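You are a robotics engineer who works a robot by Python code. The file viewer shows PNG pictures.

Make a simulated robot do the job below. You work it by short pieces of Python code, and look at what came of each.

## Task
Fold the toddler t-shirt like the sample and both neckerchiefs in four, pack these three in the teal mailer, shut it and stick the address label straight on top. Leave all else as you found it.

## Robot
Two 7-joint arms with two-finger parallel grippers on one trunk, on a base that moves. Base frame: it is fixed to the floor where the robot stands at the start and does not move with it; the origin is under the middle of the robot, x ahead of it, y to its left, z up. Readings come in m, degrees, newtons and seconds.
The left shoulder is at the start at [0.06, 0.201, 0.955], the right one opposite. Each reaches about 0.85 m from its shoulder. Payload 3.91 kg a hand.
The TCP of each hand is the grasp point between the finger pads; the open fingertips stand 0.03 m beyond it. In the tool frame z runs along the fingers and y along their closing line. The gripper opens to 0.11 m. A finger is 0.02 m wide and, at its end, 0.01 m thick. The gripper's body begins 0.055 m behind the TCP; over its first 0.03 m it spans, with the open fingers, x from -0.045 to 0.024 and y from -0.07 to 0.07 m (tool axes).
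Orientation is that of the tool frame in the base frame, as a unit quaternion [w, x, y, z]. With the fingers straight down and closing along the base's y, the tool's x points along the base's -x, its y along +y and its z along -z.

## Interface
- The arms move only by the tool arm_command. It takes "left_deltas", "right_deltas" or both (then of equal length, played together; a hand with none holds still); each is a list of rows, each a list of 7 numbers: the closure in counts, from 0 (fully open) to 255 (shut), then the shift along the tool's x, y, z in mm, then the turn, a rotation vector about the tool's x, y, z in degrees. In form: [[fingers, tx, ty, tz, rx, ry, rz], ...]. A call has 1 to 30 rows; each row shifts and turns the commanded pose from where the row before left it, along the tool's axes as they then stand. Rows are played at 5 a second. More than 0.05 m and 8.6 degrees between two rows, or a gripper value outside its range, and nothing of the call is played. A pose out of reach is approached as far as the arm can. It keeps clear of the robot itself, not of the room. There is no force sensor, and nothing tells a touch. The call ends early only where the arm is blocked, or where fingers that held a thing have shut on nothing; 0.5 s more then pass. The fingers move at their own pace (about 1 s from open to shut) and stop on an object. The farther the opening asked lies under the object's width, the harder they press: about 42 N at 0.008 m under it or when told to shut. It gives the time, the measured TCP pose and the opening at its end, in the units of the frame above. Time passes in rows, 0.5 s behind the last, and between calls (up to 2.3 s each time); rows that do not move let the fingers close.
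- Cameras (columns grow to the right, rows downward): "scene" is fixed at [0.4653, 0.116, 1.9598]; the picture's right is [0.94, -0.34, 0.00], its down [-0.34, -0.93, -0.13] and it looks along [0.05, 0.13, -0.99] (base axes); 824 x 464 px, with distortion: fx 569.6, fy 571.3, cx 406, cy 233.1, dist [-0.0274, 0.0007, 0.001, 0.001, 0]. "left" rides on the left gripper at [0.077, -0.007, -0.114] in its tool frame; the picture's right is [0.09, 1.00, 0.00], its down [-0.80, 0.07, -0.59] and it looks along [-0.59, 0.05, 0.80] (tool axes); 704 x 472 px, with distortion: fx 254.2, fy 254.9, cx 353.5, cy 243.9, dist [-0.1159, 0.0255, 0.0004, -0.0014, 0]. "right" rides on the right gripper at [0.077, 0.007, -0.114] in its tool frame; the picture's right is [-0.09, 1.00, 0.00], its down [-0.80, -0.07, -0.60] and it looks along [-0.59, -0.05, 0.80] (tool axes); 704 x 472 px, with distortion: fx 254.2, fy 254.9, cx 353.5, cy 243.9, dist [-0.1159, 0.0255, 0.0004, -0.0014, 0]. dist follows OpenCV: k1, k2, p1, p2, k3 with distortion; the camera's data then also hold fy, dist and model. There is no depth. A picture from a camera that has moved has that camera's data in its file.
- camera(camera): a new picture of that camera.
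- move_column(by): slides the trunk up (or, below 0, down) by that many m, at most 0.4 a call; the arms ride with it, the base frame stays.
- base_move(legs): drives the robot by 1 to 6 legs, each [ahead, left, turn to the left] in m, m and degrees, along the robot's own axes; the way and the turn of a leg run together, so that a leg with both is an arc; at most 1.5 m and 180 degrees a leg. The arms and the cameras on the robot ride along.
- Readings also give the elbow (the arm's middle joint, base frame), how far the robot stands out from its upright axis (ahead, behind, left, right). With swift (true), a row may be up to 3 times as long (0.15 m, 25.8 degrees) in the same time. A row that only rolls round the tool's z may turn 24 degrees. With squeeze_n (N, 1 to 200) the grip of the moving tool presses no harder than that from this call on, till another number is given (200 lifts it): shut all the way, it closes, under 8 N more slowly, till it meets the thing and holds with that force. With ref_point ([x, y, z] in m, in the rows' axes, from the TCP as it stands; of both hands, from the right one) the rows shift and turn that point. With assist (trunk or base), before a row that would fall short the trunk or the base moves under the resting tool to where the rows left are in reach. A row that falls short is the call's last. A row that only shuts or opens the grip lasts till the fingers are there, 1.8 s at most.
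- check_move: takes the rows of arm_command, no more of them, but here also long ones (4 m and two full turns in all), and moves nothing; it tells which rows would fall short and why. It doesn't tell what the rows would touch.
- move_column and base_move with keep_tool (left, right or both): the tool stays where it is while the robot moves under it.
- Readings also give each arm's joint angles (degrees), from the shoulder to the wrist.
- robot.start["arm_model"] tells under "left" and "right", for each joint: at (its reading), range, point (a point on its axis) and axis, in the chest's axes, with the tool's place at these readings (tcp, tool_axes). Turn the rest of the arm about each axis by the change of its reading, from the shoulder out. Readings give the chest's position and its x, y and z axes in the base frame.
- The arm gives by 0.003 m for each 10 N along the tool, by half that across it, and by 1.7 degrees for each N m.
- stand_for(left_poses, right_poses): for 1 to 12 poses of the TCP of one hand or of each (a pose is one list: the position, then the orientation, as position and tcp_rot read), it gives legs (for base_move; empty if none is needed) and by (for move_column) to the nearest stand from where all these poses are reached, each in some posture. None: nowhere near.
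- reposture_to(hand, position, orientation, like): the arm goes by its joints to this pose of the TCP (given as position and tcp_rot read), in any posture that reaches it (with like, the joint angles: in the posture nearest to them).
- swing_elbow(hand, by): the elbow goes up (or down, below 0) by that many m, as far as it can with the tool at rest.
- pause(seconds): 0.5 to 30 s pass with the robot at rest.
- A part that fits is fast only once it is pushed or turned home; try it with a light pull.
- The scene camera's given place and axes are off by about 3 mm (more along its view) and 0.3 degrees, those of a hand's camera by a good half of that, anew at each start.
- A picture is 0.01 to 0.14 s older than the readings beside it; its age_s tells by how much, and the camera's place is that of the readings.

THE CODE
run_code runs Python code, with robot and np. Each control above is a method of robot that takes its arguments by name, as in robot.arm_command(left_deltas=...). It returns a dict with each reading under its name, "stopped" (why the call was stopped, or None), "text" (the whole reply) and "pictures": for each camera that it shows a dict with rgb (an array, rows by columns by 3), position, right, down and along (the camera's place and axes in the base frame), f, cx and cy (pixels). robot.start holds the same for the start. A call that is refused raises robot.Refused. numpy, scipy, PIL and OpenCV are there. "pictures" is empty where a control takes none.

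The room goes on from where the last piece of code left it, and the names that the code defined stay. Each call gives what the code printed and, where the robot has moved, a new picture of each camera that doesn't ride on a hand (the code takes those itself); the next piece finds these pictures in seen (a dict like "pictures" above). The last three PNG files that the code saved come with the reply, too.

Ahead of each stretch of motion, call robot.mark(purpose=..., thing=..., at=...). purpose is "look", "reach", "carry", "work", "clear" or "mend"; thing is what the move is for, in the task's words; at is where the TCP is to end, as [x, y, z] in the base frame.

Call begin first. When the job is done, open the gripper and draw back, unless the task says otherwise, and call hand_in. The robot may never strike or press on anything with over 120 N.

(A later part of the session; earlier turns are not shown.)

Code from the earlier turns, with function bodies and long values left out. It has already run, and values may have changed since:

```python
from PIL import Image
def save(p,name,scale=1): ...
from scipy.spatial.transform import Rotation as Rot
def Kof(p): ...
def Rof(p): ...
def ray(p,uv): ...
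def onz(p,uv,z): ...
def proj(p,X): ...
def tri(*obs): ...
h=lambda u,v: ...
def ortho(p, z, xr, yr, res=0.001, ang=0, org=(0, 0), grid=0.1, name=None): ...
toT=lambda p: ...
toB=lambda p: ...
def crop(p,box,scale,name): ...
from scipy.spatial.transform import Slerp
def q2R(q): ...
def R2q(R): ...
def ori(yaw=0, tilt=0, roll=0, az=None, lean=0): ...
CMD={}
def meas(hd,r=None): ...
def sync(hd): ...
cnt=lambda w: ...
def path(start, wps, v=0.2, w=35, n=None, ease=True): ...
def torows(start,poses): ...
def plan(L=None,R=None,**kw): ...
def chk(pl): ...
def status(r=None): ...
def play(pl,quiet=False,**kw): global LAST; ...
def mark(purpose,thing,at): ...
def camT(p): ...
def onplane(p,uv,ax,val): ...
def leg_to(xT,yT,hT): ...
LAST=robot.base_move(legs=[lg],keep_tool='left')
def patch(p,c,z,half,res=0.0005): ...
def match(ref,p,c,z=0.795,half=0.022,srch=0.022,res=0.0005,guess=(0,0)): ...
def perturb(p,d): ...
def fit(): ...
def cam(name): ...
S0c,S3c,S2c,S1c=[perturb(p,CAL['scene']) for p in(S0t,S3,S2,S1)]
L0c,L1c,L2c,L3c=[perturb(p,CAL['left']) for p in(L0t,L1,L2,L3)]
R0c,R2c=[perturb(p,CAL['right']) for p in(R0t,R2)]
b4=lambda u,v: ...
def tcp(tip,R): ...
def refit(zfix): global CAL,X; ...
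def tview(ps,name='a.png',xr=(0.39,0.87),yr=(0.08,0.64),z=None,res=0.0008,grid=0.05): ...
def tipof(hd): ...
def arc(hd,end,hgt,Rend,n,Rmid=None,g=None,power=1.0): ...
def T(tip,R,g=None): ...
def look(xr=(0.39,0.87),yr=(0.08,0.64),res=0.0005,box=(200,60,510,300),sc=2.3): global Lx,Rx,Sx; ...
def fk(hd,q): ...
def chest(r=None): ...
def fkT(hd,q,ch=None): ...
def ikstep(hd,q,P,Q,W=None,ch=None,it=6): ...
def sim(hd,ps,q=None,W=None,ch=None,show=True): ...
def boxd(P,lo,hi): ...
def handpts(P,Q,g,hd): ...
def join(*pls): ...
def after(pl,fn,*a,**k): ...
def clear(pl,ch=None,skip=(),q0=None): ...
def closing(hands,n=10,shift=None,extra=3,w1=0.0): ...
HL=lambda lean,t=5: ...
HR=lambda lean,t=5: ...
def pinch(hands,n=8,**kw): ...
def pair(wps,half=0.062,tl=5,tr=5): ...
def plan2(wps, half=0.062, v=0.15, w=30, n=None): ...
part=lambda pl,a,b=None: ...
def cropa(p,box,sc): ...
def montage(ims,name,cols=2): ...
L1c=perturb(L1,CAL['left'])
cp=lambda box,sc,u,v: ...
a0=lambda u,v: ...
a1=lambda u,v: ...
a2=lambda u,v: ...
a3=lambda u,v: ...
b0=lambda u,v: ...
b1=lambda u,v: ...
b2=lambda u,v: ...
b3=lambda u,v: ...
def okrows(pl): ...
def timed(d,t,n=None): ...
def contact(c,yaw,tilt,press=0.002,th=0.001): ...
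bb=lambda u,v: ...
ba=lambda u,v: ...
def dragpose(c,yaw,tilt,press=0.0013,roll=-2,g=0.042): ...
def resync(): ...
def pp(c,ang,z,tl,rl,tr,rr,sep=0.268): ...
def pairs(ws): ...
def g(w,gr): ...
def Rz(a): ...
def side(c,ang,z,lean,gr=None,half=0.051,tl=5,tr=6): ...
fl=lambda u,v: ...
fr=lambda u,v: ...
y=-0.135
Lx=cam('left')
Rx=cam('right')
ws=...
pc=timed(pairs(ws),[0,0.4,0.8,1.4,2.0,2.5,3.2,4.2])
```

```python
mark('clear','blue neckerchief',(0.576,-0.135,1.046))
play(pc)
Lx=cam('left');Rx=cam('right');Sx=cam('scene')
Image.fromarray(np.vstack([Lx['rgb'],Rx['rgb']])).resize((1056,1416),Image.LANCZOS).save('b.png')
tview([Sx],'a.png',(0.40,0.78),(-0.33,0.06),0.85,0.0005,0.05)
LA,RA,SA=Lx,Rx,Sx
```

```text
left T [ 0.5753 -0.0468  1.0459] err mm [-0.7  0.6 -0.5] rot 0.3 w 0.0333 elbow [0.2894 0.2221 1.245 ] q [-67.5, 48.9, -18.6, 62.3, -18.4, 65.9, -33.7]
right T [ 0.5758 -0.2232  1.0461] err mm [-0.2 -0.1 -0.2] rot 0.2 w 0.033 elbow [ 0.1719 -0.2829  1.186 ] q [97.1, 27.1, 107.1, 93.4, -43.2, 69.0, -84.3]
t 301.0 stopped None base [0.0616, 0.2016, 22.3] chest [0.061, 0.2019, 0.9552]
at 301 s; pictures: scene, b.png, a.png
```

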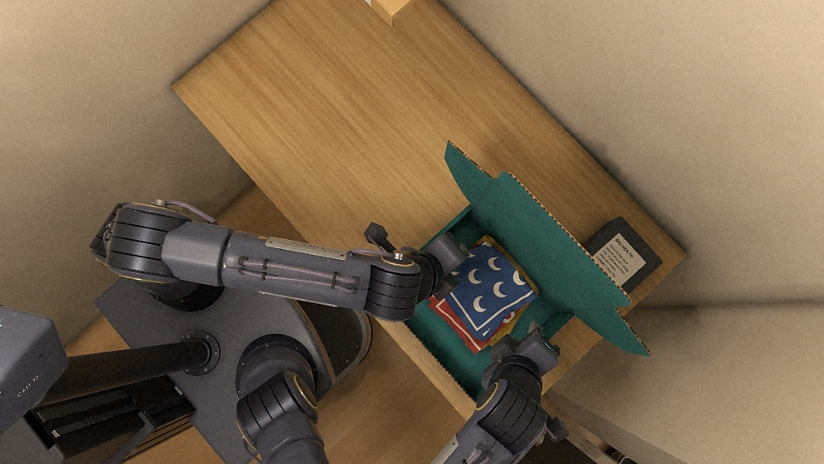

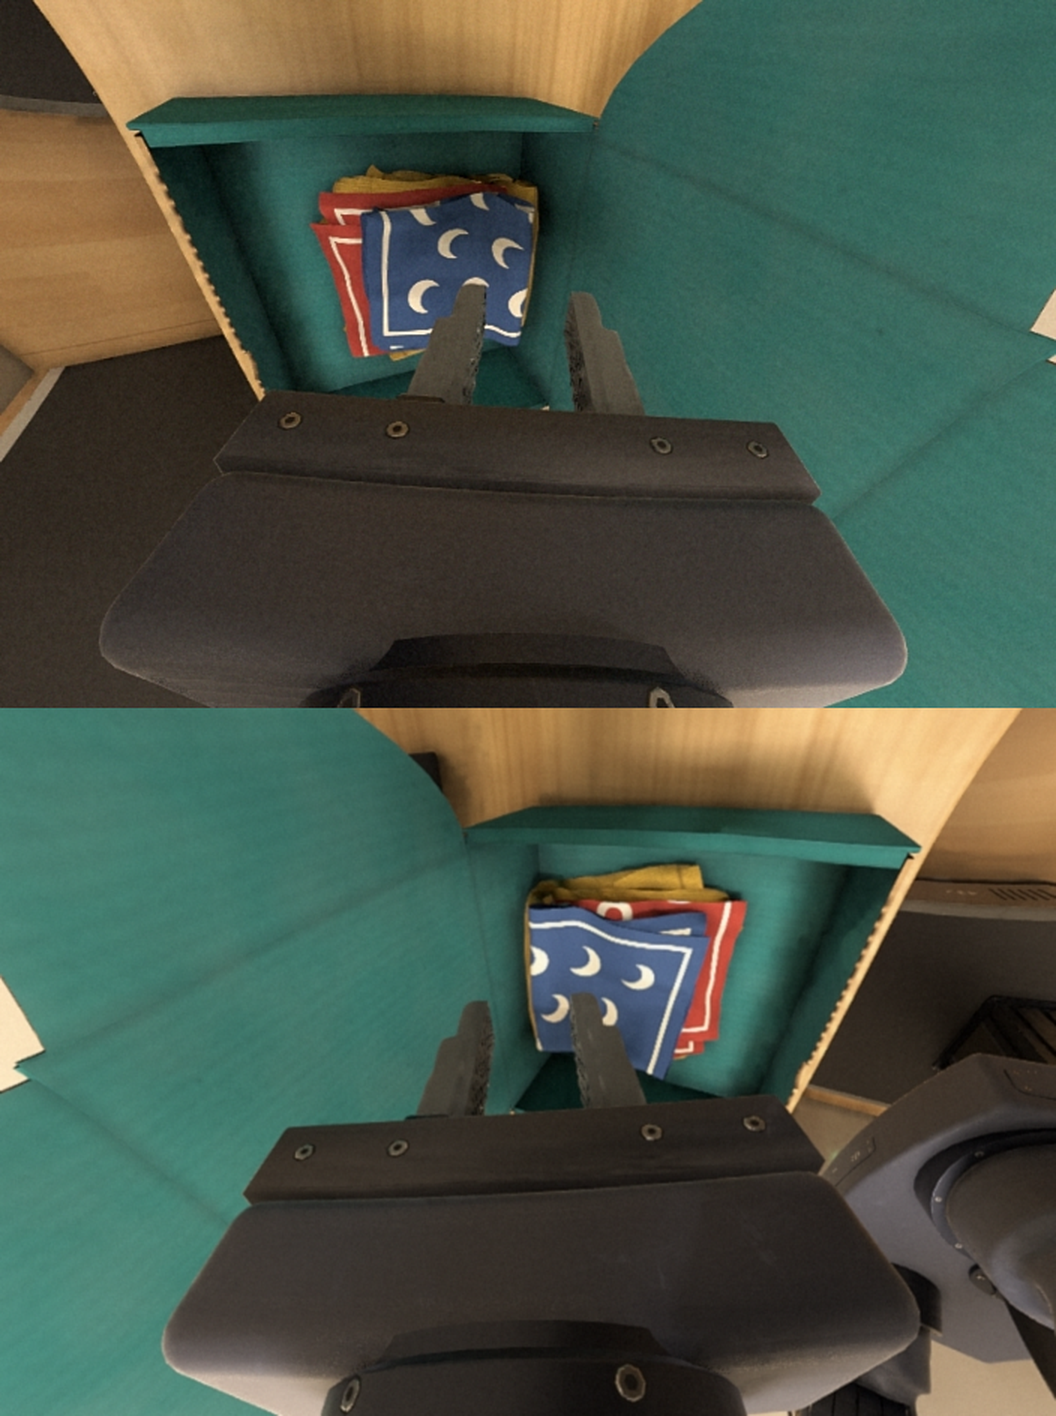

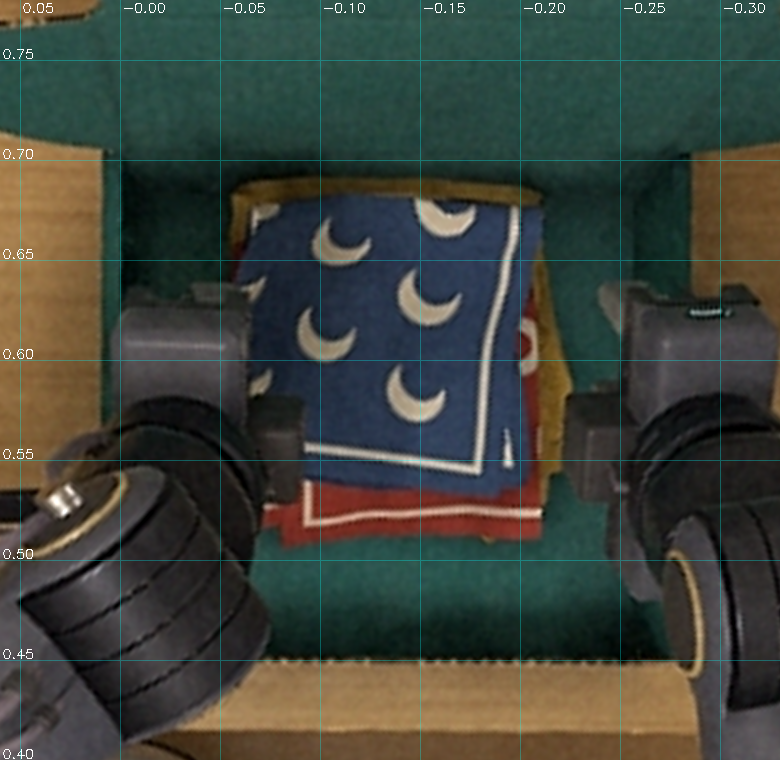

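```python
ims=[Image.fromarray(p['rgb']) for p in (R0c,R2c,L0c,L1c)]
montage(ims,'b.png',2)
montage([cropa(S0c,(360,120,700,440),4)],'a.png',1)
for p in (R0c,R2c,L0c,L1c,LA,RA): print(np.round(p['position'],3))
```

```text
Traceback (most recent call last):
  File "code119", line 2, in <module>
    montage(ims,'b.png',2)
    ~~~~~~~^^^^^^^^^^^^^^^
  File "code44", line 5, in montage
    H=max(i.shape[0] for i in ims);W=max(i.shape[1] for i in ims);rows=(len(ims)+cols-1)//cols
  File "code44", line 5, in <genexpr>
    H=max(i.shape[0] for i in ims);W=max(i.shape[1] for i in ims);rows=(len(ims)+cols-1)//cols
          ^^^^^^^
AttributeError: 'Image' object has no attribute 'shape'. Did you mean: 'save'?
at 301 s; pictures: none, as the robot has not moved
```

```python
montage([p['rgb'] for p in (R0c,R2c,L0c,L1c)],'b.png',2)
montage([cropa(S0c,(360,120,700,440),4)],'a.png',1)
for p in (R0c,R2c,L0c,L1c,LA,RA): print(np.round(p['position'],3))
```

```text
[ 0.22  -0.402  1.193]
[ 0.487 -0.124  1.193]
[0.446 0.314 1.152]
[0.572 0.364 1.136]
[0.519 0.041 1.138]
[ 0.518 -0.314  1.139]
at 301 s; pictures: b.png, a.png
```

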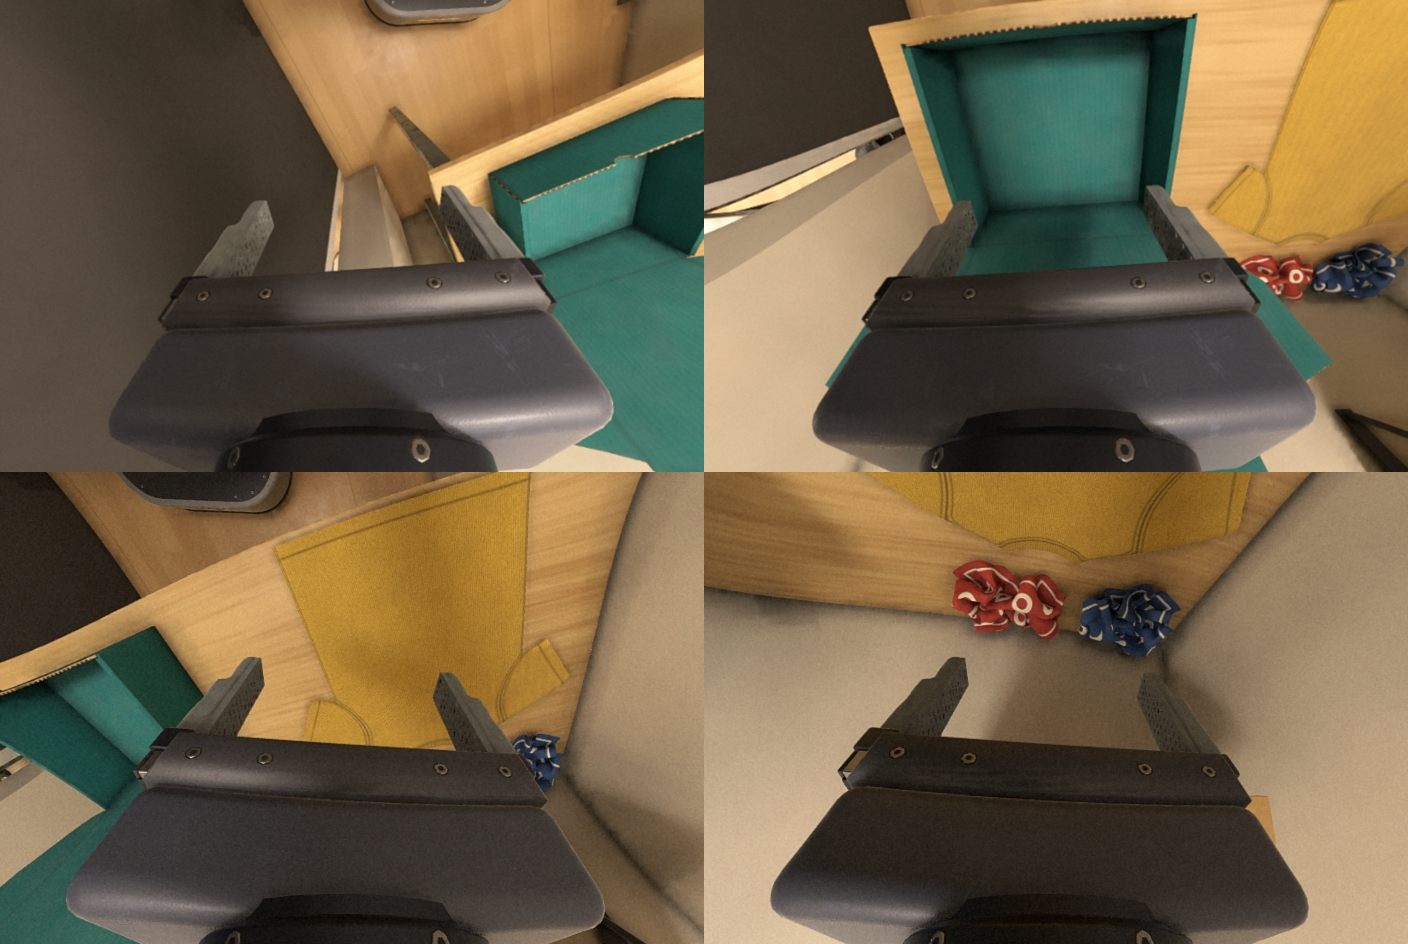

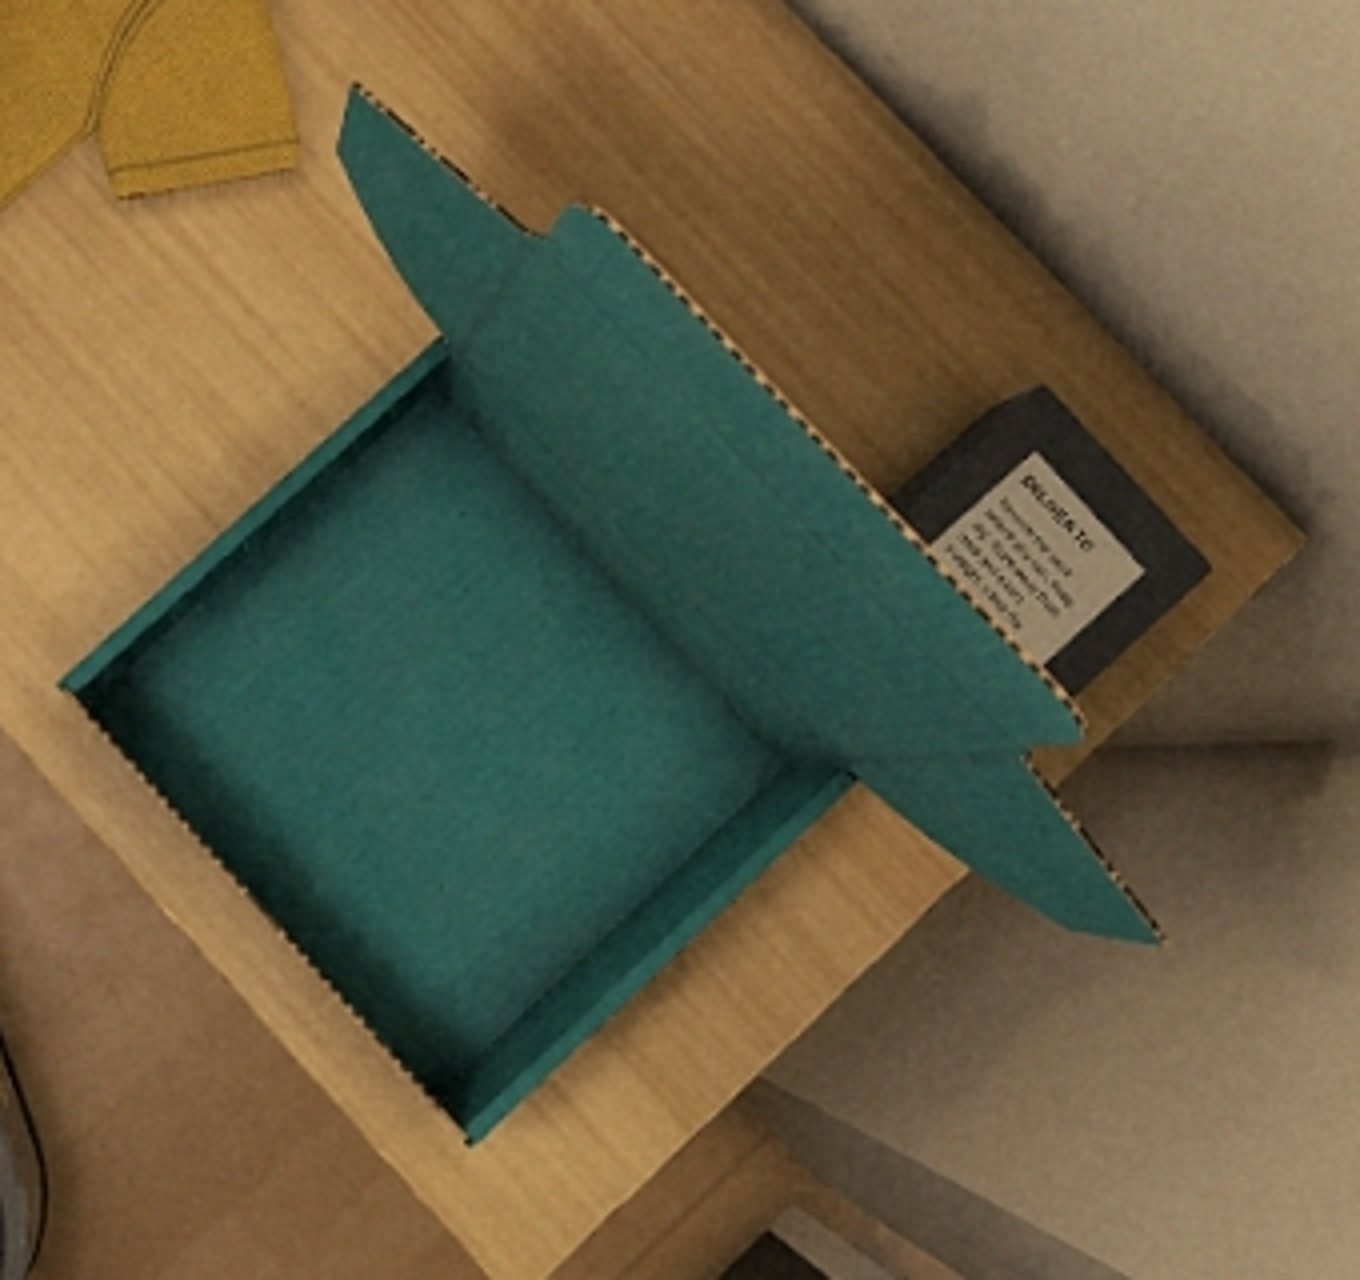

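```python
def enh(im,g=1.0,lo=None,hi=None):
    a=im.astype(float);lo=np.percentile(a,1) if lo is None else lo;hi=np.percentile(a,90) if hi is None else hi
    return (255*np.clip((a-lo)/(hi-lo),0,1)**g).astype(np.uint8)
montage([cropa(LA,(604,170,704,290),6),cropa(RA,(0,170,100,290),6),cropa(LA,(350,30,450,150),6),cropa(RA,(260,30,360,150),6)],'b.png',2)
montage([cropa(SA,(430,130,540,230),7),cropa(SA,(560,270,670,370),7)],'a.png',2)
montage([cropa(LA,(60,40,160,140),6),cropa(RA,(550,50,650,150),6)],'c.png',2)
```

```text
at 301 s; pictures: b.png, a.png, c.png
```

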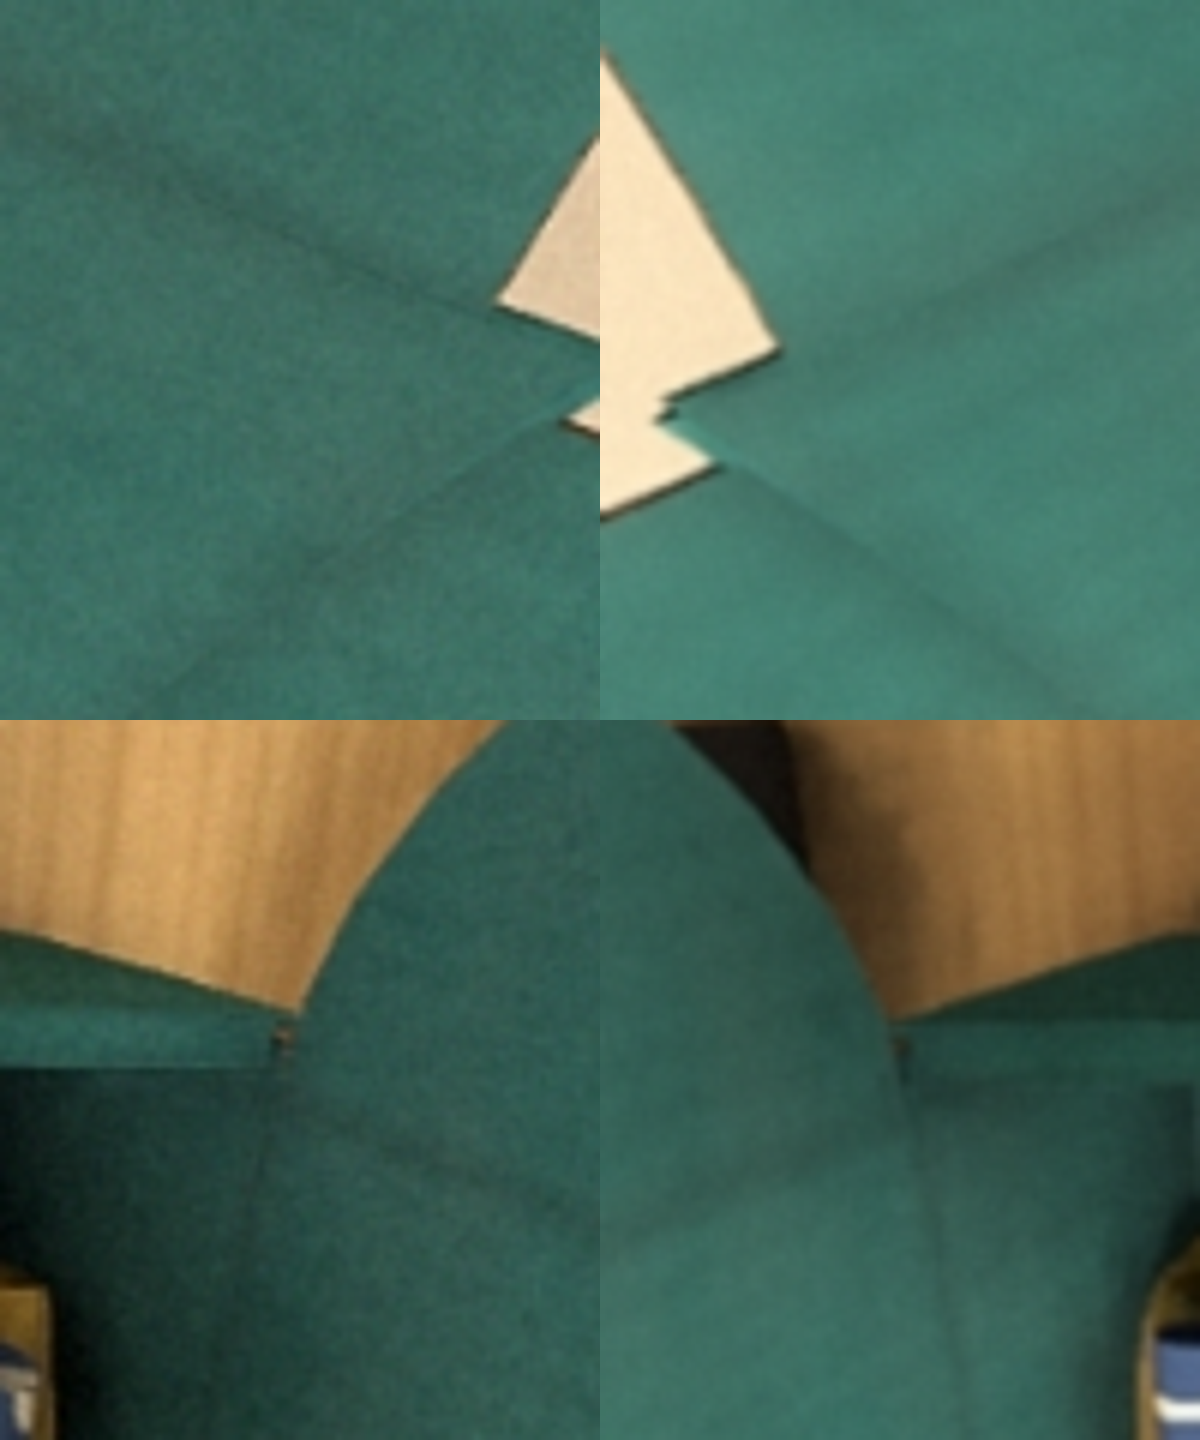

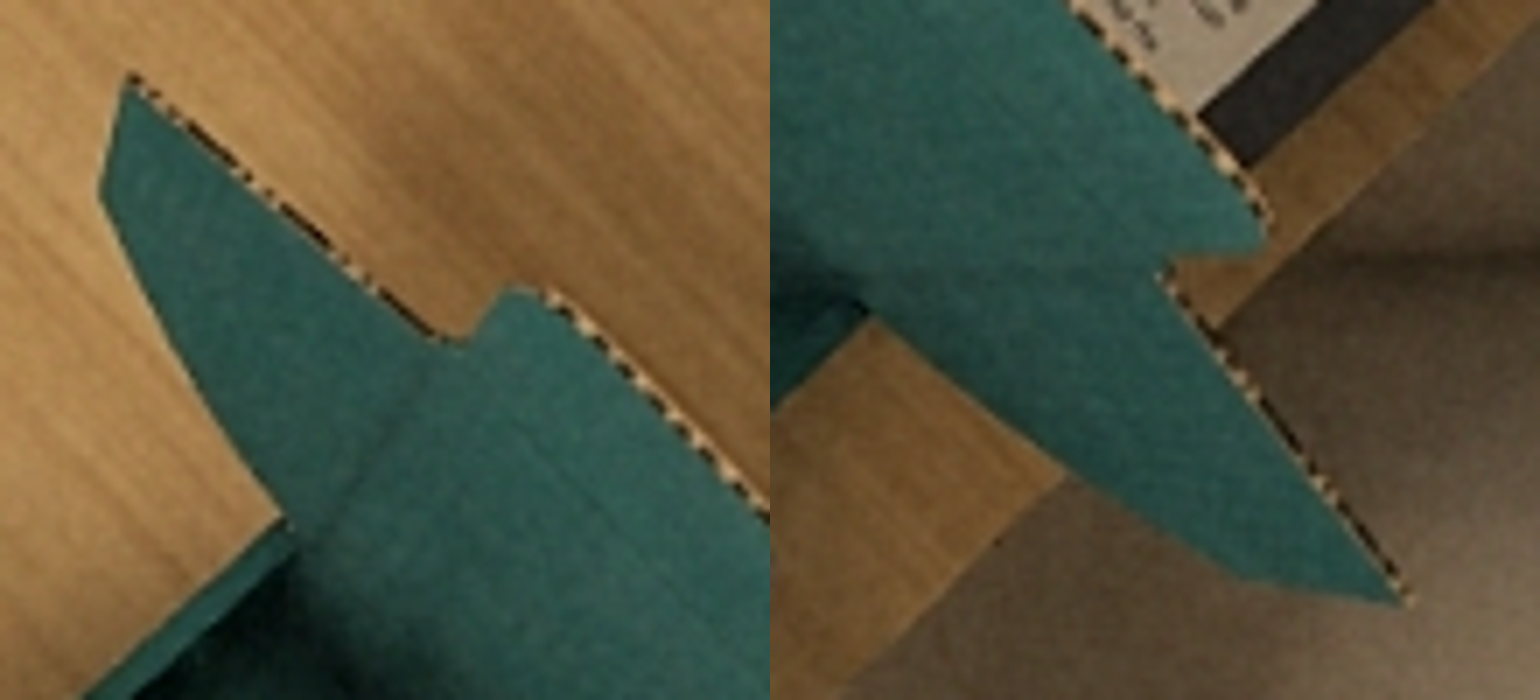

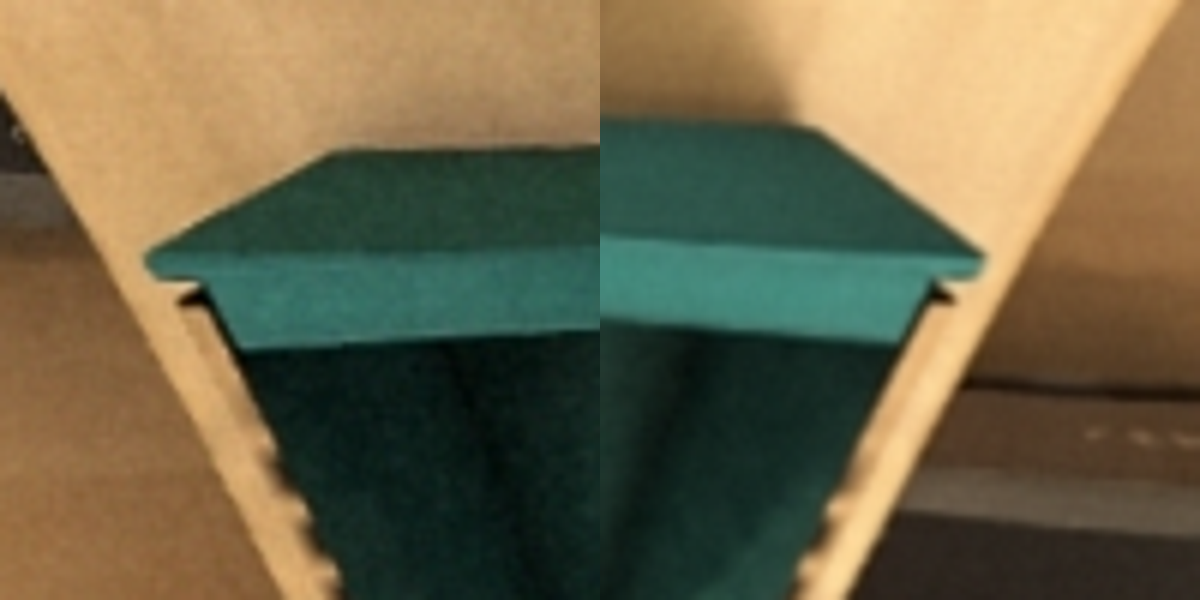

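```python
sl=lambda u,v:(430+u/7-0.5,130+v/7-0.5); sr=lambda u,v:(560+(u-770)/7-0.5,270+v/7-0.5)
def q(box,sc,u,v): return (box[0]+u/sc-0.5,box[1]+v/sc-0.5)
F={}
F['Lwingroot_top']=tri((SA,sl(437,343)),(LA,q((604,170),6,497,301)))
F['Lflaproot']=tri((SA,sl(468,343)),(LA,q((604,170),6,563,421)))
F['Rwingroot_top']=tri((SA,sr(1157,272)),(RA,q((0,170),6,782-600,347)))
F['Rflaproot']=tri((SA,sr(1165,260)),(RA,q((0,170),6,720-600,465)))
F['Lwall_back_outer']=tri((SA,sl(280,515)),(LA,q((350,30),6,298,1015-720)))
F['Rwall_back_outer']=tri((SA,sr(870,315)),(RA,q((260,30),6,890-600,1020-720)))
s0=lambda u,v:q((360,120),4,u,v)
F['Lwall_front_outer']=tri((S0c,s0(60,685)),(LA,q((60,40),6,146,260)))
F['Rwall_front_outer']=tri((S0c,s0(472,1146)),(RA,q((550,50),6,986-600,260)))
for k,v in F.items(): print(k,np.round(v[0],4),np.round(v[1],4))
for nm,p,uv in [('L in front',LA,q((60,40),6,243,350)),('L in back',LA,q((350,30),6,275,1068-720)),('R in front',RA,q((550,50),6,897-600,345)),('R in back',RA,q((260,30),6,905-600,1082-720)),
  ('L crease bottom',LA,q((350,30),6,285,1110-720)),('R crease bottom',RA,q((260,30),6,905-600,1125-720))]:
    print(nm,np.round(onz(p,uv,0.903),4))
```

```text
Lwingroot_top [ 0.6949 -0.0053  1.138 ] [0.0008 0.0008]
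Lflaproot [ 0.6973 -0.011   1.146 ] [0. 0.]
Rwingroot_top [ 0.6931 -0.2632  1.1391] [0.001 0.001]
Rflaproot [ 0.6933 -0.2591  1.1474] [0.0006 0.0006]
Lwall_back_outer [0.6931 0.0069 0.9084] [0.0015 0.0015]
Rwall_back_outer [ 0.6918 -0.2754  0.9099] [0.0022 0.0022]
Lwall_front_outer [0.4512 0.0073 0.9051] [0.0021 0.0021]
Rwall_front_outer [ 0.4501 -0.2732  0.9051] [0.0006 0.0006]
L in front [0.4535 0.     0.903 ]
L in back [ 0.6949 -0.0009  0.903 ]
R in front [ 0.4531 -0.2642  0.903 ]
R in back [ 0.6978 -0.2661  0.903 ]
L crease bottom [ 0.6985 -0.0076  0.903 ]
R crease bottom [ 0.6994 -0.259   0.903 ]
at 301 s; pictures: none, as the robot has not moved
```

```python
for nm,uv in [('Ltip',sl(130,78)),('Lc2',sl(98,192)),('Lmid',sl(185,375)),('Lbot',sl(283,515)),('flapL',sl(512,288)),('flapL2',sl(545,292)),('flapR2',sr(1265,215)),('flapR',sr(1260,255)),('Rtip',sr(1410,603)),('Rc2',sr(1245,578)),('Rmid',sr(1065,468))]:
    print(nm,[np.round(onplane(SA,uv,0,x),4) for x in (0.685,0.695,0.705)])
# wing outline in hand cams on plane x=0.695
for nm,p,uv in [('L',LA,q((350,30),6,505,0)),('L',LA,q((350,30),6,380,860-720)),('L',LA,(468,0)),('R',RA,q((260,30),6,680-600,5)),('R',RA,(236,0)),('R',RA,(0,178)),('L',LA,(703,192))]:
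    print(nm,[np.round(onplane(p,uv,0,x),4) for x in (0.685,0.695,0.705)])
# R2c view of wing tips
montage([cropa(R2c,(530,250,650,400),6),cropa(R2c,(100,300,220,450),6)],'b.png',2)
```

```text
Ltip [array([0.685 , 0.0789, 1.1438]), array([0.695 , 0.0858, 1.105 ]), array([0.705 , 0.0927, 1.0663])]
Lc2 [array([0.685 , 0.0807, 1.0489]), array([0.695 , 0.0878, 1.0057]), array([0.705 , 0.0948, 0.9624])]
Lmid [array([0.685 , 0.0428, 0.9787]), array([0.695 , 0.048 , 0.9321]), array([0.705 , 0.0532, 0.8855])]
Lbot [array([0.685 , 0.0022, 0.9477]), array([0.695 , 0.0055, 0.8996]), array([0.705 , 0.0088, 0.8515])]
flapL [array([ 0.685 , -0.0155,  1.2393]), array([ 0.695 , -0.0131,  1.2051]), array([ 0.705 , -0.0106,  1.1708])]
flapL2 [array([ 0.685 , -0.0211,  1.2527]), array([ 0.695 , -0.0189,  1.2191]), array([ 0.705 , -0.0167,  1.1855])]
flapR2 [array([ 0.685 , -0.2423,  1.2485]), array([ 0.695 , -0.2506,  1.2147]), array([ 0.705 , -0.2589,  1.1809])]
flapR [array([ 0.685 , -0.2516,  1.2288]), array([ 0.695 , -0.2603,  1.194 ]), array([ 0.705 , -0.2691,  1.1593])]
Rtip [array([ 0.685 , -0.3459,  1.1329]), array([ 0.695 , -0.3591,  1.0936]), array([ 0.705 , -0.3723,  1.0543])]
Rc2 [array([ 0.685 , -0.3477,  1.0399]), array([ 0.695 , -0.361 ,  0.9962]), array([ 0.705 , -0.3744,  0.9525])]
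Rmid [array([ 0.685 , -0.3177,  0.9808]), array([ 0.695 , -0.3296,  0.9343]), array([ 0.705 , -0.3415,  0.8878])]
L [array([0.685 , 0.0504, 0.9531]), array([0.695, 0.051, 0.942]), array([0.705 , 0.0516, 0.9309])]
L [array([0.685 , 0.0325, 0.9332]), array([0.695 , 0.032 , 0.9209]), array([0.705 , 0.0315, 0.9086])]
L [array([0.685 , 0.0682, 0.9803]), array([0.695 , 0.0699, 0.9708]), array([0.705 , 0.0715, 0.9613])]
R [array([ 0.685 , -0.3201,  0.9538]), array([ 0.695 , -0.3205,  0.9427]), array([ 0.705 , -0.3208,  0.9315])]
R [array([ 0.685 , -0.3388,  0.9823]), array([ 0.695 , -0.3403,  0.9729]), array([ 0.705 , -0.3418,  0.9635])]
R [array([ 0.685 , -0.2864,  1.1323]), array([ 0.695 , -0.2847,  1.1319]), array([ 0.705 , -0.283 ,  1.1315])]
L [array([0.685 , 0.0091, 1.1342]), array([0.695 , 0.0071, 1.134 ]), array([0.705 , 0.0052, 1.1337])]
at 301 s; pictures: b.png
```

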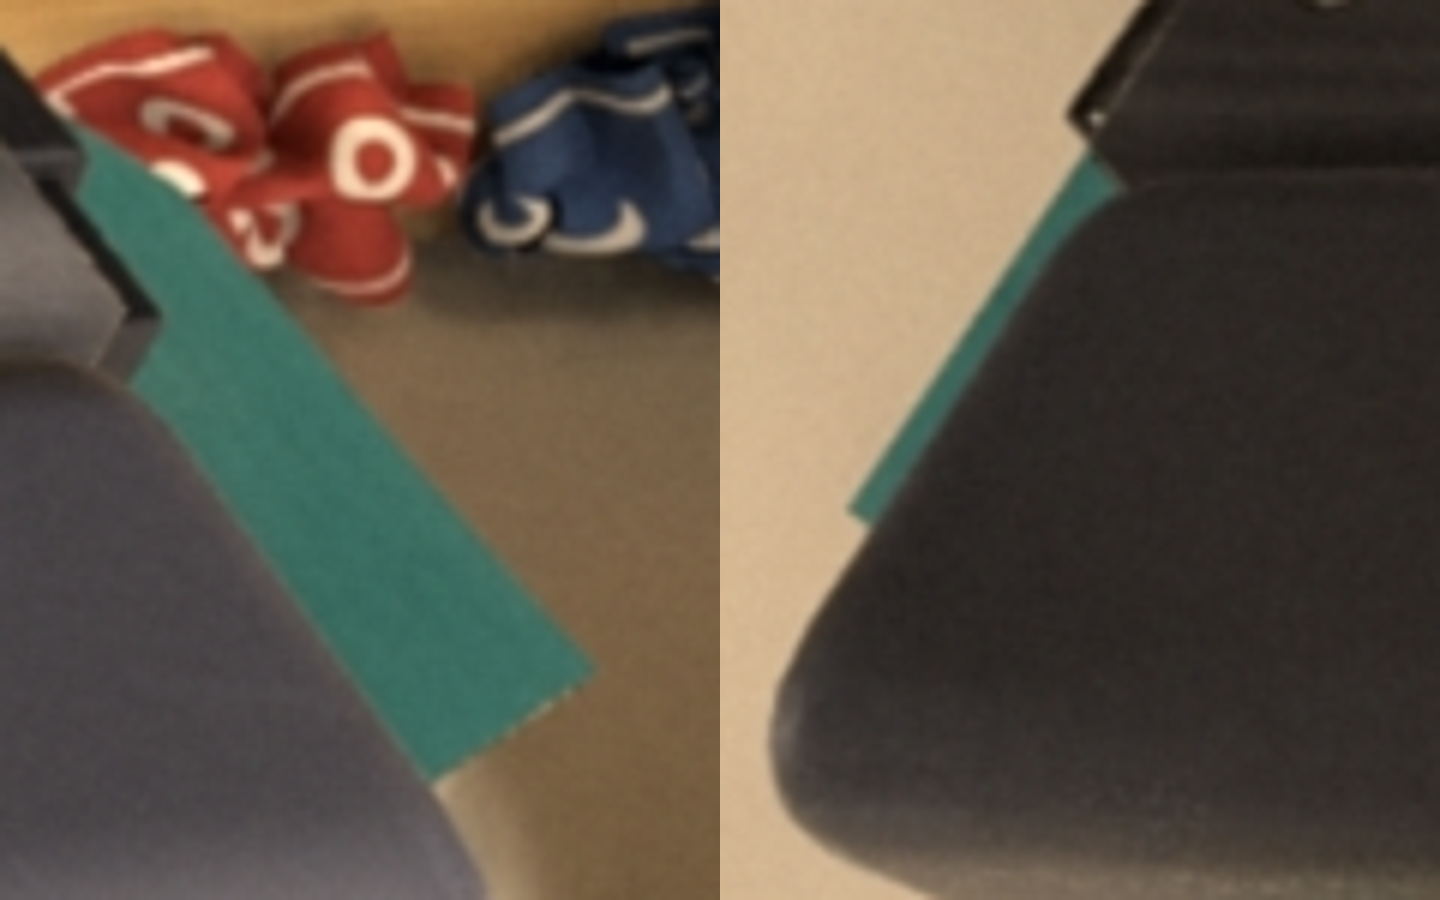

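```python
print([np.round(onplane(SA,uv,0,0.985),3) for uv in [(650,307),(740,304),(820,299)]])
for uv in [(551,428),(545,400),(520,460),(600,462),(560,392)]: print(uv,np.round(onz(SA,uv,0),3))
print(LAST['text'][:2500] if 'text' in LAST else LAST.keys())
montage([enh(cropa(SA,(440,300,760,464),4),0.7)],'a.png',1)
montage([enh(cropa(R0c,(230,60,480,290),4),0.8,hi=230)],'b.png',1)
```

```text
[array([ 0.985, -0.52 ,  0.329]), array([ 0.985, -0.517,  0.782]), array([ 0.985, -0.51 ,  1.023])]
(551, 428) [ 0.559 -0.666  0.   ]
(545, 400) [ 0.608 -0.588  0.   ]
(520, 460) [ 0.413 -0.67   0.   ]
(600, 462) [ 0.603 -0.854  0.   ]
(560, 392) [ 0.663 -0.603  0.   ]
clock: 301.0
left_position: [0.5503, 0.174, 1.0459]
left_tcp_rot: [0.171, 0.551, 0.797, 0.177]
left_width: 0.0333
left_joint angles: [-67.5, 48.9, -18.6, 62.3, -18.4, 65.9, -33.7]
left_elbow: [0.184, 0.315, 1.245]
right_position: [0.6174, 0.0109, 1.0461]
right_tcp_rot: [-0.23, 0.81, -0.531, 0.092]
right_width: 0.033
right_joint angles: [97.1, 27.1, 107.1, 93.4, -43.2, 69.0, -84.3]
right_elbow: [0.2661, -0.197, 1.186]
left joints allow a turn about the tool's z of: [150.0, -240.0]
right joints allow a turn about the tool's z of: [280.0, -100.0]
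trunk travel left (down, up): [-0.399, 0.191]
robot x, y, heading: [0.0616, 0.2016, 22.3]
stands out: [0.48, 0.29, 0.29, 0.52]
chest position: [0.061, 0.2019, 0.9552]
chest axes: [[0.9267, 0.3759, -0.0013], [-0.3758, 0.9267, 0.0017], [0.0018, -0.0011, 1.0]]
at 301 s; pictures: a.png, b.png
```

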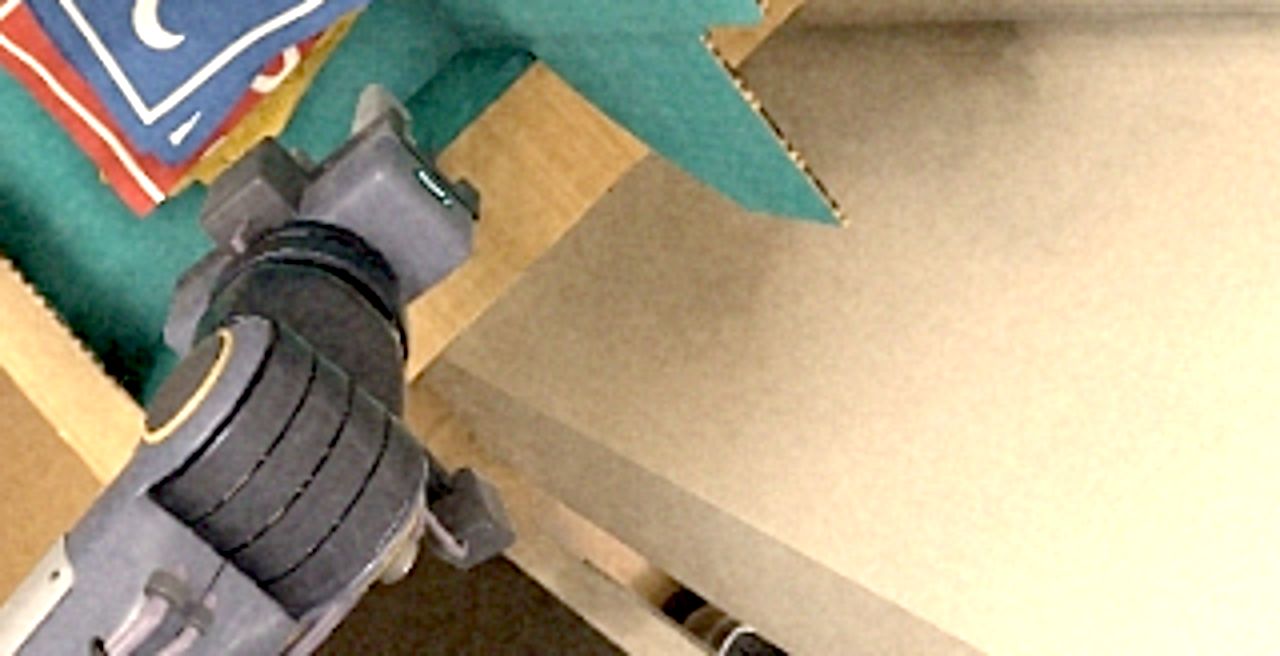

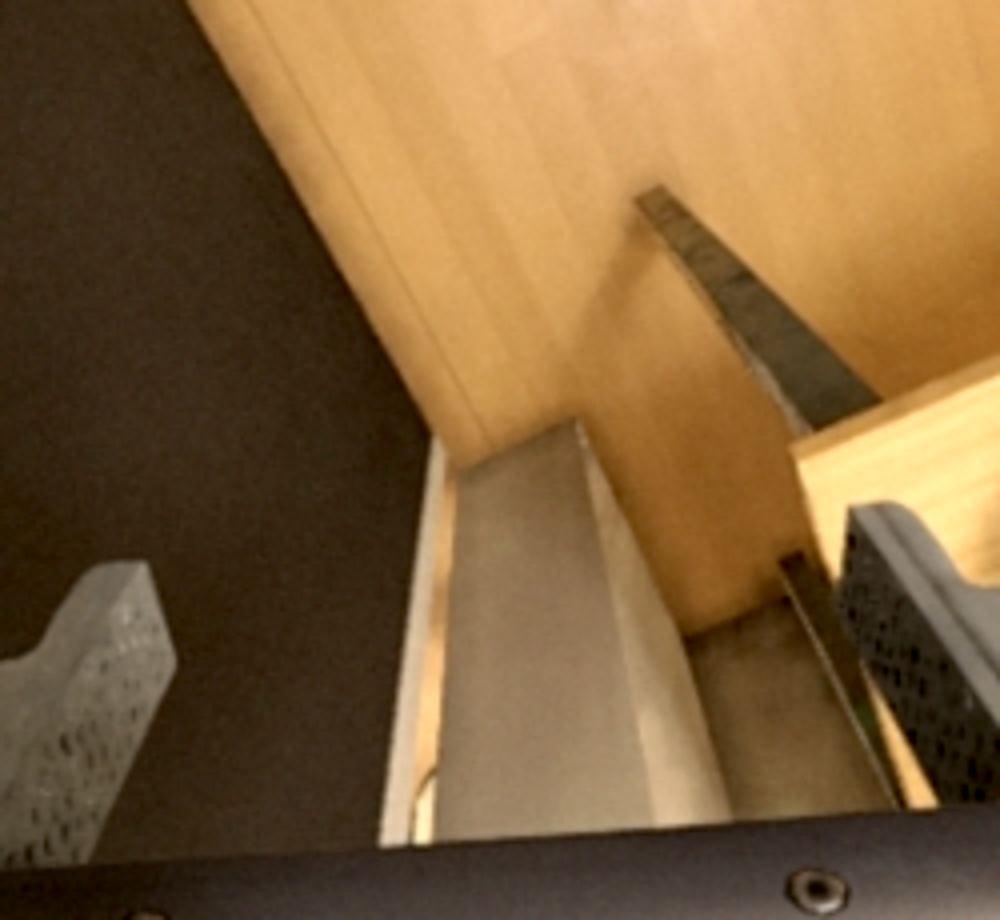

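```python
for nm,uv in [('stub corner',(577,422)),('stub right',(458,472)),('door corner',(435,436)),('door edge',(190,0)),('leg',(650,195)),('back corner',(688,637)),('leg2',(790,557))]:
    print(nm,np.round(onz(R0c,q((230,60),4,*uv),0),3))
```

```text
stub corner [ 0.632 -0.506  0.   ]
stub right [ 0.623 -0.663  0.   ]
door corner [ 0.569 -0.666  0.   ]
door edge [ 0.056 -0.659  0.   ]
leg [ 0.438 -0.328  0.   ]
back corner [ 0.974 -0.496  0.   ]
leg2 [ 0.921 -0.332  0.   ]
at 301 s; pictures: none, as the robot has not moved
```

```python
am=robot.start['arm_model']
for hd in am: 
    try: print(hd,[j['range'] for j in am[hd]['joints']])
    except Exception as e: print(hd,am[hd])
for uv in [(190,218),(240,245),(290,290),(320,340),(332,375),(95,300),(245,464)]: print(uv,np.round(onz(SA,uv,0.85),3))
print(chest())
montage([enh(cropa(SA,(560,195,700,325),8),1,hi=200)],'a.png',1)
```

```text
left {'at': [21.83, 5.32, -3.75, 79.93, -17.71, 86.02, -25.68], 'range': [[-129.0, 129.0], [-84.0, 118.0], [-147.0, 147.0], [2.0, 152.0], [-164.0, 164.0], [-115.0, 115.0], [-172.0, 172.0]], 'point': [[0.0589, 0.146, -0.1508], [0.0587, 0.2011, 0.0004], [0.0673, 0.239, 0.094], [0.0874, 0.3274, 0.3126], [0.1772, 0.3705, 0.3058], [0.368, 0.4621, 0.2914], [0.3681, 0.4621, 0.2214]], 'axis': [[-0.0013, 0.3426, 0.9395], [-0.3714, 0.8721, -0.3185], [-0.0849, -0.3735, -0.9237], [-0.4311, 0.8496, -0.304], [-0.8993, -0.432, 0.068], [-0.433, 0.9014, -0.0004], [-0.0015, -0.0002, 1.0]], 'slides': [False, False, False, False, False, False, False], 'tcp': [0.3683, 0.4622, 0.0864], 'tool_axes': [[-1.0, 0.0004, -0.0015], [0.0004, 1.0, 0.0002], [0.0015, 0.0002, -1.0]]}
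right {'at': [-8.28, 10.48, -5.76, 77.96, -19.0, 92.4, 1.95], 'range': [[-129.0, 129.0], [-84.0, 118.0], [-147.0, 147.0], [2.0, 152.0], [-164.0, 164.0], [-115.0, 115.0], [-172.0, 172.0]], 'point': [[0.0589, -0.1465, -0.1509], [0.0587, -0.2017, 0.0002], [0.0768, -0.2334, 0.0948], [0.1192, -0.3075, 0.3155], [0.2188, -0.3041, 0.3199], [0.4307, -0.2969, 0.3291], [0.4308, -0.2969, 0.2591]], 'axis': [[0.0013, 0.3432, -0.9393], [-0.1444, 0.9295, 0.3394], [0.1788, -0.3129, 0.9328], [-0.0461, 0.9444, 0.3256], [0.9985, 0.0338, 0.0435], [-0.0338, 0.9994, 0.0003], [0.0016, 0.0004, -1.0]], 'slides': [False, False, False, False, False, False, False], 'tcp': [0.431, -0.2968, 0.1241], 'tool_axes': [[-1.0, 0.0002, -0.0016], [0.0002, 1.0, 0.0004], [0.0016, 0.0004, -1.0]]}
(190, 218) [0.275 0.365 0.85 ]
(240, 245) [0.314 0.255 0.85 ]
(290, 290) [0.33  0.122 0.85 ]
(320, 340) [0.31 0.01 0.85]
(332, 375) [ 0.283 -0.054  0.85 ]
(95, 300) [0.032 0.368 0.85 ]
(245, 464) [ 0.053 -0.066  0.85 ]
(array([0.1328, 0.1639, 0.9552]), array([[ 1.    ,  0.0022,  0.0013],
       [-0.0021,  1.    , -0.0017],
       [-0.0013,  0.0017,  1.    ]]))
at 301 s; pictures: a.png
```

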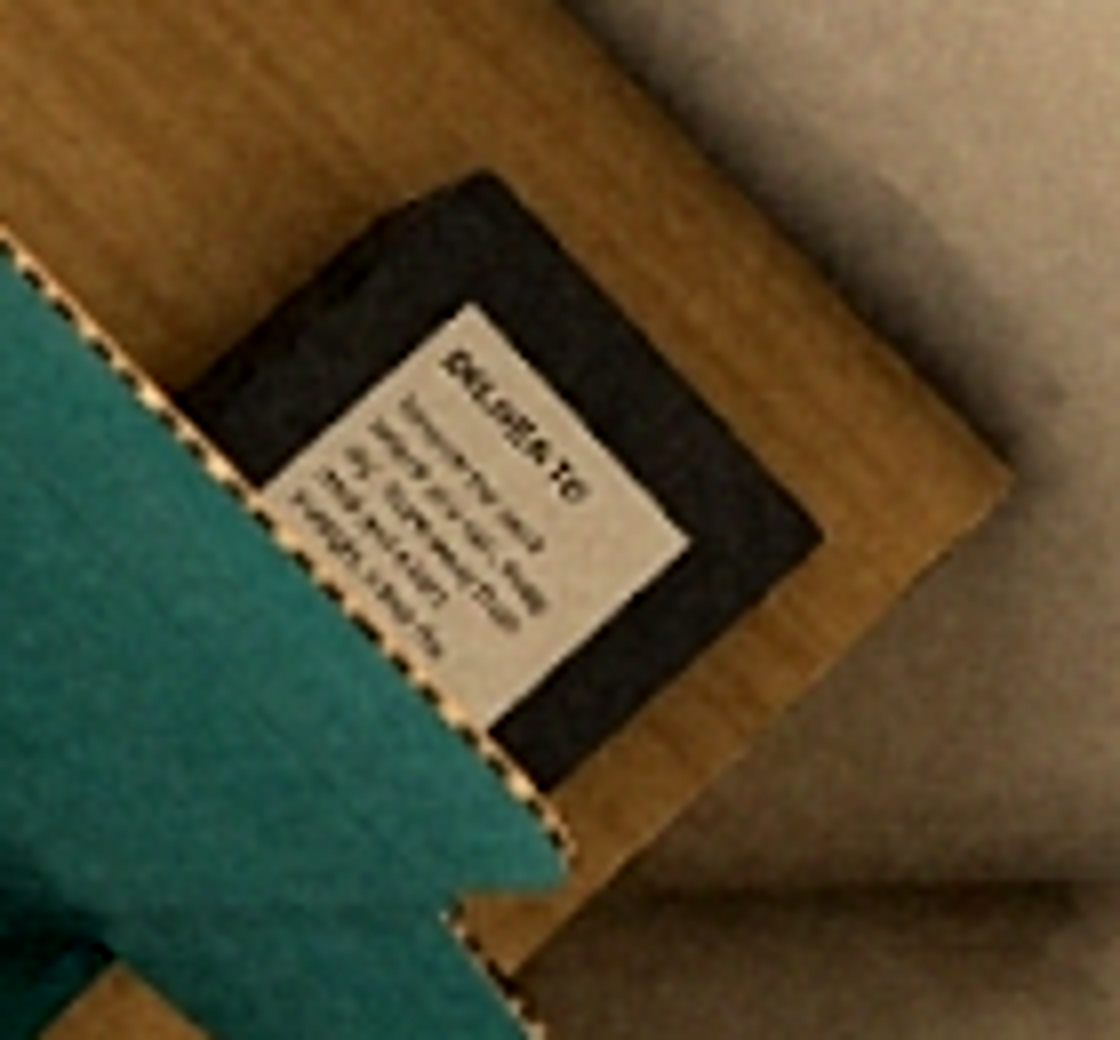

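```python
BX=dict(hx=0.696,hz=0.906,yl=-0.0055,yr=-0.263,L=0.242,F=0.070)
def un(al):
    a=np.radians(al);return np.array([-np.cos(a),0,np.sin(a)]),np.array([-np.sin(a),0,-np.cos(a)])
def wingpose(hd,al,th,de,s=0.178,w=0.076,back=0,gr=None):
    u,n=un(al);sg=1 if hd=='left' else -1;t=np.radians(th);d=sg*np.cos(t)*np.array([0,1,0])+np.sin(t)*n
    p=np.array([BX['hx'],BX['yl'] if hd=='left' else BX['yr'],BX['hz']])+s*u+w*d
    e=np.radians(de);z=-(np.cos(e)*u+np.sin(e)*d);x=np.cos(e)*d-np.sin(e)*u;R=np.c_[x,np.cross(z,x),z]
    return T(p-back*z,R,gr)
def flappt(al,ph,d,y):
    u,n=un(al);f=np.cos(np.radians(ph))*u+np.sin(np.radians(ph))*n;out=np.sin(np.radians(ph))*u-np.cos(np.radians(ph))*n
    return np.array([BX['hx'],y,BX['hz']])+BX['L']*u+d*f,out
RNG=np.array(am['left']['range'])
def interp(ws,k=4):
    out=[]
    for a,b in zip(ws[:-1],ws[1:]):
        sl=Slerp([0,1],Rot.from_matrix([a[1],b[1]]))
        for t in np.linspace(0,1,k+1)[1:]: out.append((a[0]+(b[0]-a[0])*t,sl(t).as_matrix(),0.01))
    return out
def evalstand(xb,yb,dz,dl=25,dr=0,aend=45,show=False):
    c0,C=chest();ch=(np.array([xb,yb+0.003,0.955+dz]),C);off=ch[0]-c0;res={};allp={}
    for hd,de in(('left',dl),('right',dr)):
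        st=(CMD[hd][0]+off,CMD[hd][1],0)
        ws=[st,wingpose(hd,90,0,de,back=0.05),wingpose(hd,90,0,de)]+[wingpose(hd,a,t,de) for a,t in((88,30),(85,60),(80,92),(65,92),(55,92),(aend,92))]
        ps=interp(ws);o=sim(hd,ps,ch=ch,show=False)[3:];ps=ps[3:]
        Q=np.array([x[0] for x in o]);mg=np.minimum(Q-RNG[:,0],RNG[:,1]-Q).min(0)
        pp_=[];tr=1
        for (P,R,g_),(qq,E,W,e) in zip(ps,o):
            Sh=fkT(hd,qq,ch)[2][1];hp,fp=handpts(P,R,g_,hd)
            arm=[(E+(W-E)*u,r) for u,r in((0,.062),(.25,.048),(.5,.046),(.75,.046),(1,.052))]+[(P-R[:,2]*.14,.042)]+[(Sh+(E-Sh)*u,.06) for u in(-.3,0,.25,.5,.75)]
            pts=np.vstack([hp,fp]+[a for a,r in arm]);rad=np.r_[np.zeros(len(hp)+len(fp)),[r for a,r in arm]];pp_.append((pts,rad))
            tr=min(tr,(boxd(pts[:-5],(xb-.1,yb-.22,0.5),(xb+.2,yb+.22,0.85+dz))-rad[:-5]).min())
        allp[hd]=pp_;res[hd]=(round(max(x[3] for x in o)*1000,1),np.round(mg[[0,1,2,3,5]]).astype(int).tolist(),round(tr*1000),round(min(x[1][1] for x in o),2))
        if show: print(np.round(Q[::4]))
    d=min((np.linalg.norm(a[0][:,None]-b[0][None],axis=-1)-a[1][:,None]-b[1][None]).min() for a,b in zip(allp['left'],allp['right']))
    print((xb,yb,dz),res,'apart',round(d*1000))
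for xb in (0.09,0.13):
  for yb in (0.03,-0.03):
    for dz in (0.05,0.1,0.15): evalstand(xb,yb,dz)
```

```text
(0.09, 0.03, 0.05) {'left': (np.float64(0.0), [13, 38, 71, 14, 7], 54, np.float64(-0.03)), 'right': (np.float64(668.8), [-266, 22, -358, -135, -265], 128, np.float64(-0.38))} apart -86
(0.09, 0.03, 0.1) {'left': (np.float64(0.0), [14, 30, 76, 24, 20], 33, np.float64(-0.05)), 'right': (np.float64(8.8), [96, 15, 96, -139, -7], 93, np.float64(-0.25))} apart -87
(0.09, 0.03, 0.15) {'left': (np.float64(0.0), [16, 24, 82, 25, 30], 7, np.float64(-0.07)), 'right': (np.float64(0.0), [55, 65, 87, 12, 5], 64, np.float64(-0.39))} apart 18
(0.09, -0.03, 0.05) {'left': (np.float64(0.0), [14, 32, 62, 16, 5], 54, np.float64(-0.11)), 'right': (np.float64(46.4), [20, 56, 25, -24, -10], 121, np.float64(-0.42))} apart 87
(0.09, -0.03, 0.1) {'left': (np.float64(0.0), [18, 31, 72, 14, 18], 33, np.float64(-0.12)), 'right': (np.float64(0.0), [76, 65, 88, 12, -1], 82, np.float64(-0.42))} apart 69
(0.09, -0.03, 0.15) {'left': (np.float64(0.0), [24, 30, 80, 15, 27], 7, np.float64(-0.13)), 'right': (np.float64(0.0), [80, 65, 89, 9, 7], 47, np.float64(-0.43))} apart 47
(0.13, 0.03, 0.05) {'left': (np.float64(0.0), [5, 42, 74, 21, 18], 41, np.float64(0.01)), 'right': (np.float64(0.0), [65, 65, 83, 8, -8], 114, np.float64(-0.37))} apart 77
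(0.13, 0.03, 0.1) {'left': (np.float64(0.0), [6, 30, 77, 20, 27], 0, np.float64(-0.03)), 'right': (np.float64(0.0), [64, 72, 84, 9, 2], 72, np.float64(-0.39))} apart 54
(0.13, 0.03, 0.15) {'left': (np.float64(0.0), [6, 23, 81, 21, 36], 0, np.float64(-0.04)), 'right': (np.float64(0.0), [1, 66, 50, 6, 9], 48, np.float64(-0.4))} apart 41
(0.13, -0.03, 0.05) {'left': (np.float64(0.0), [31, 79, 101, 11, 15], 41, np.float64(0.07)), 'right': (np.float64(0.0), [80, 63, 85, 11, -6], 106, np.float64(-0.42))} apart 113
(0.13, -0.03, 0.1) {'left': (np.float64(0.0), [6, 25, 69, 10, 25], 0, np.float64(-0.1)), 'right': (np.float64(0.0), [54, 66, 81, 5, 3], 58, np.float64(-0.43))} apart 77
(0.13, -0.03, 0.15) {'left': (np.float64(0.0), [11, 25, 77, 11, 33], 0, np.float64(-0.11)), 'right': (np.float64(0.0), [73, 71, 86, 2, 11], 23, np.float64(-0.44))} apart 53
at 301 s; pictures: none, as the robot has not moved
```

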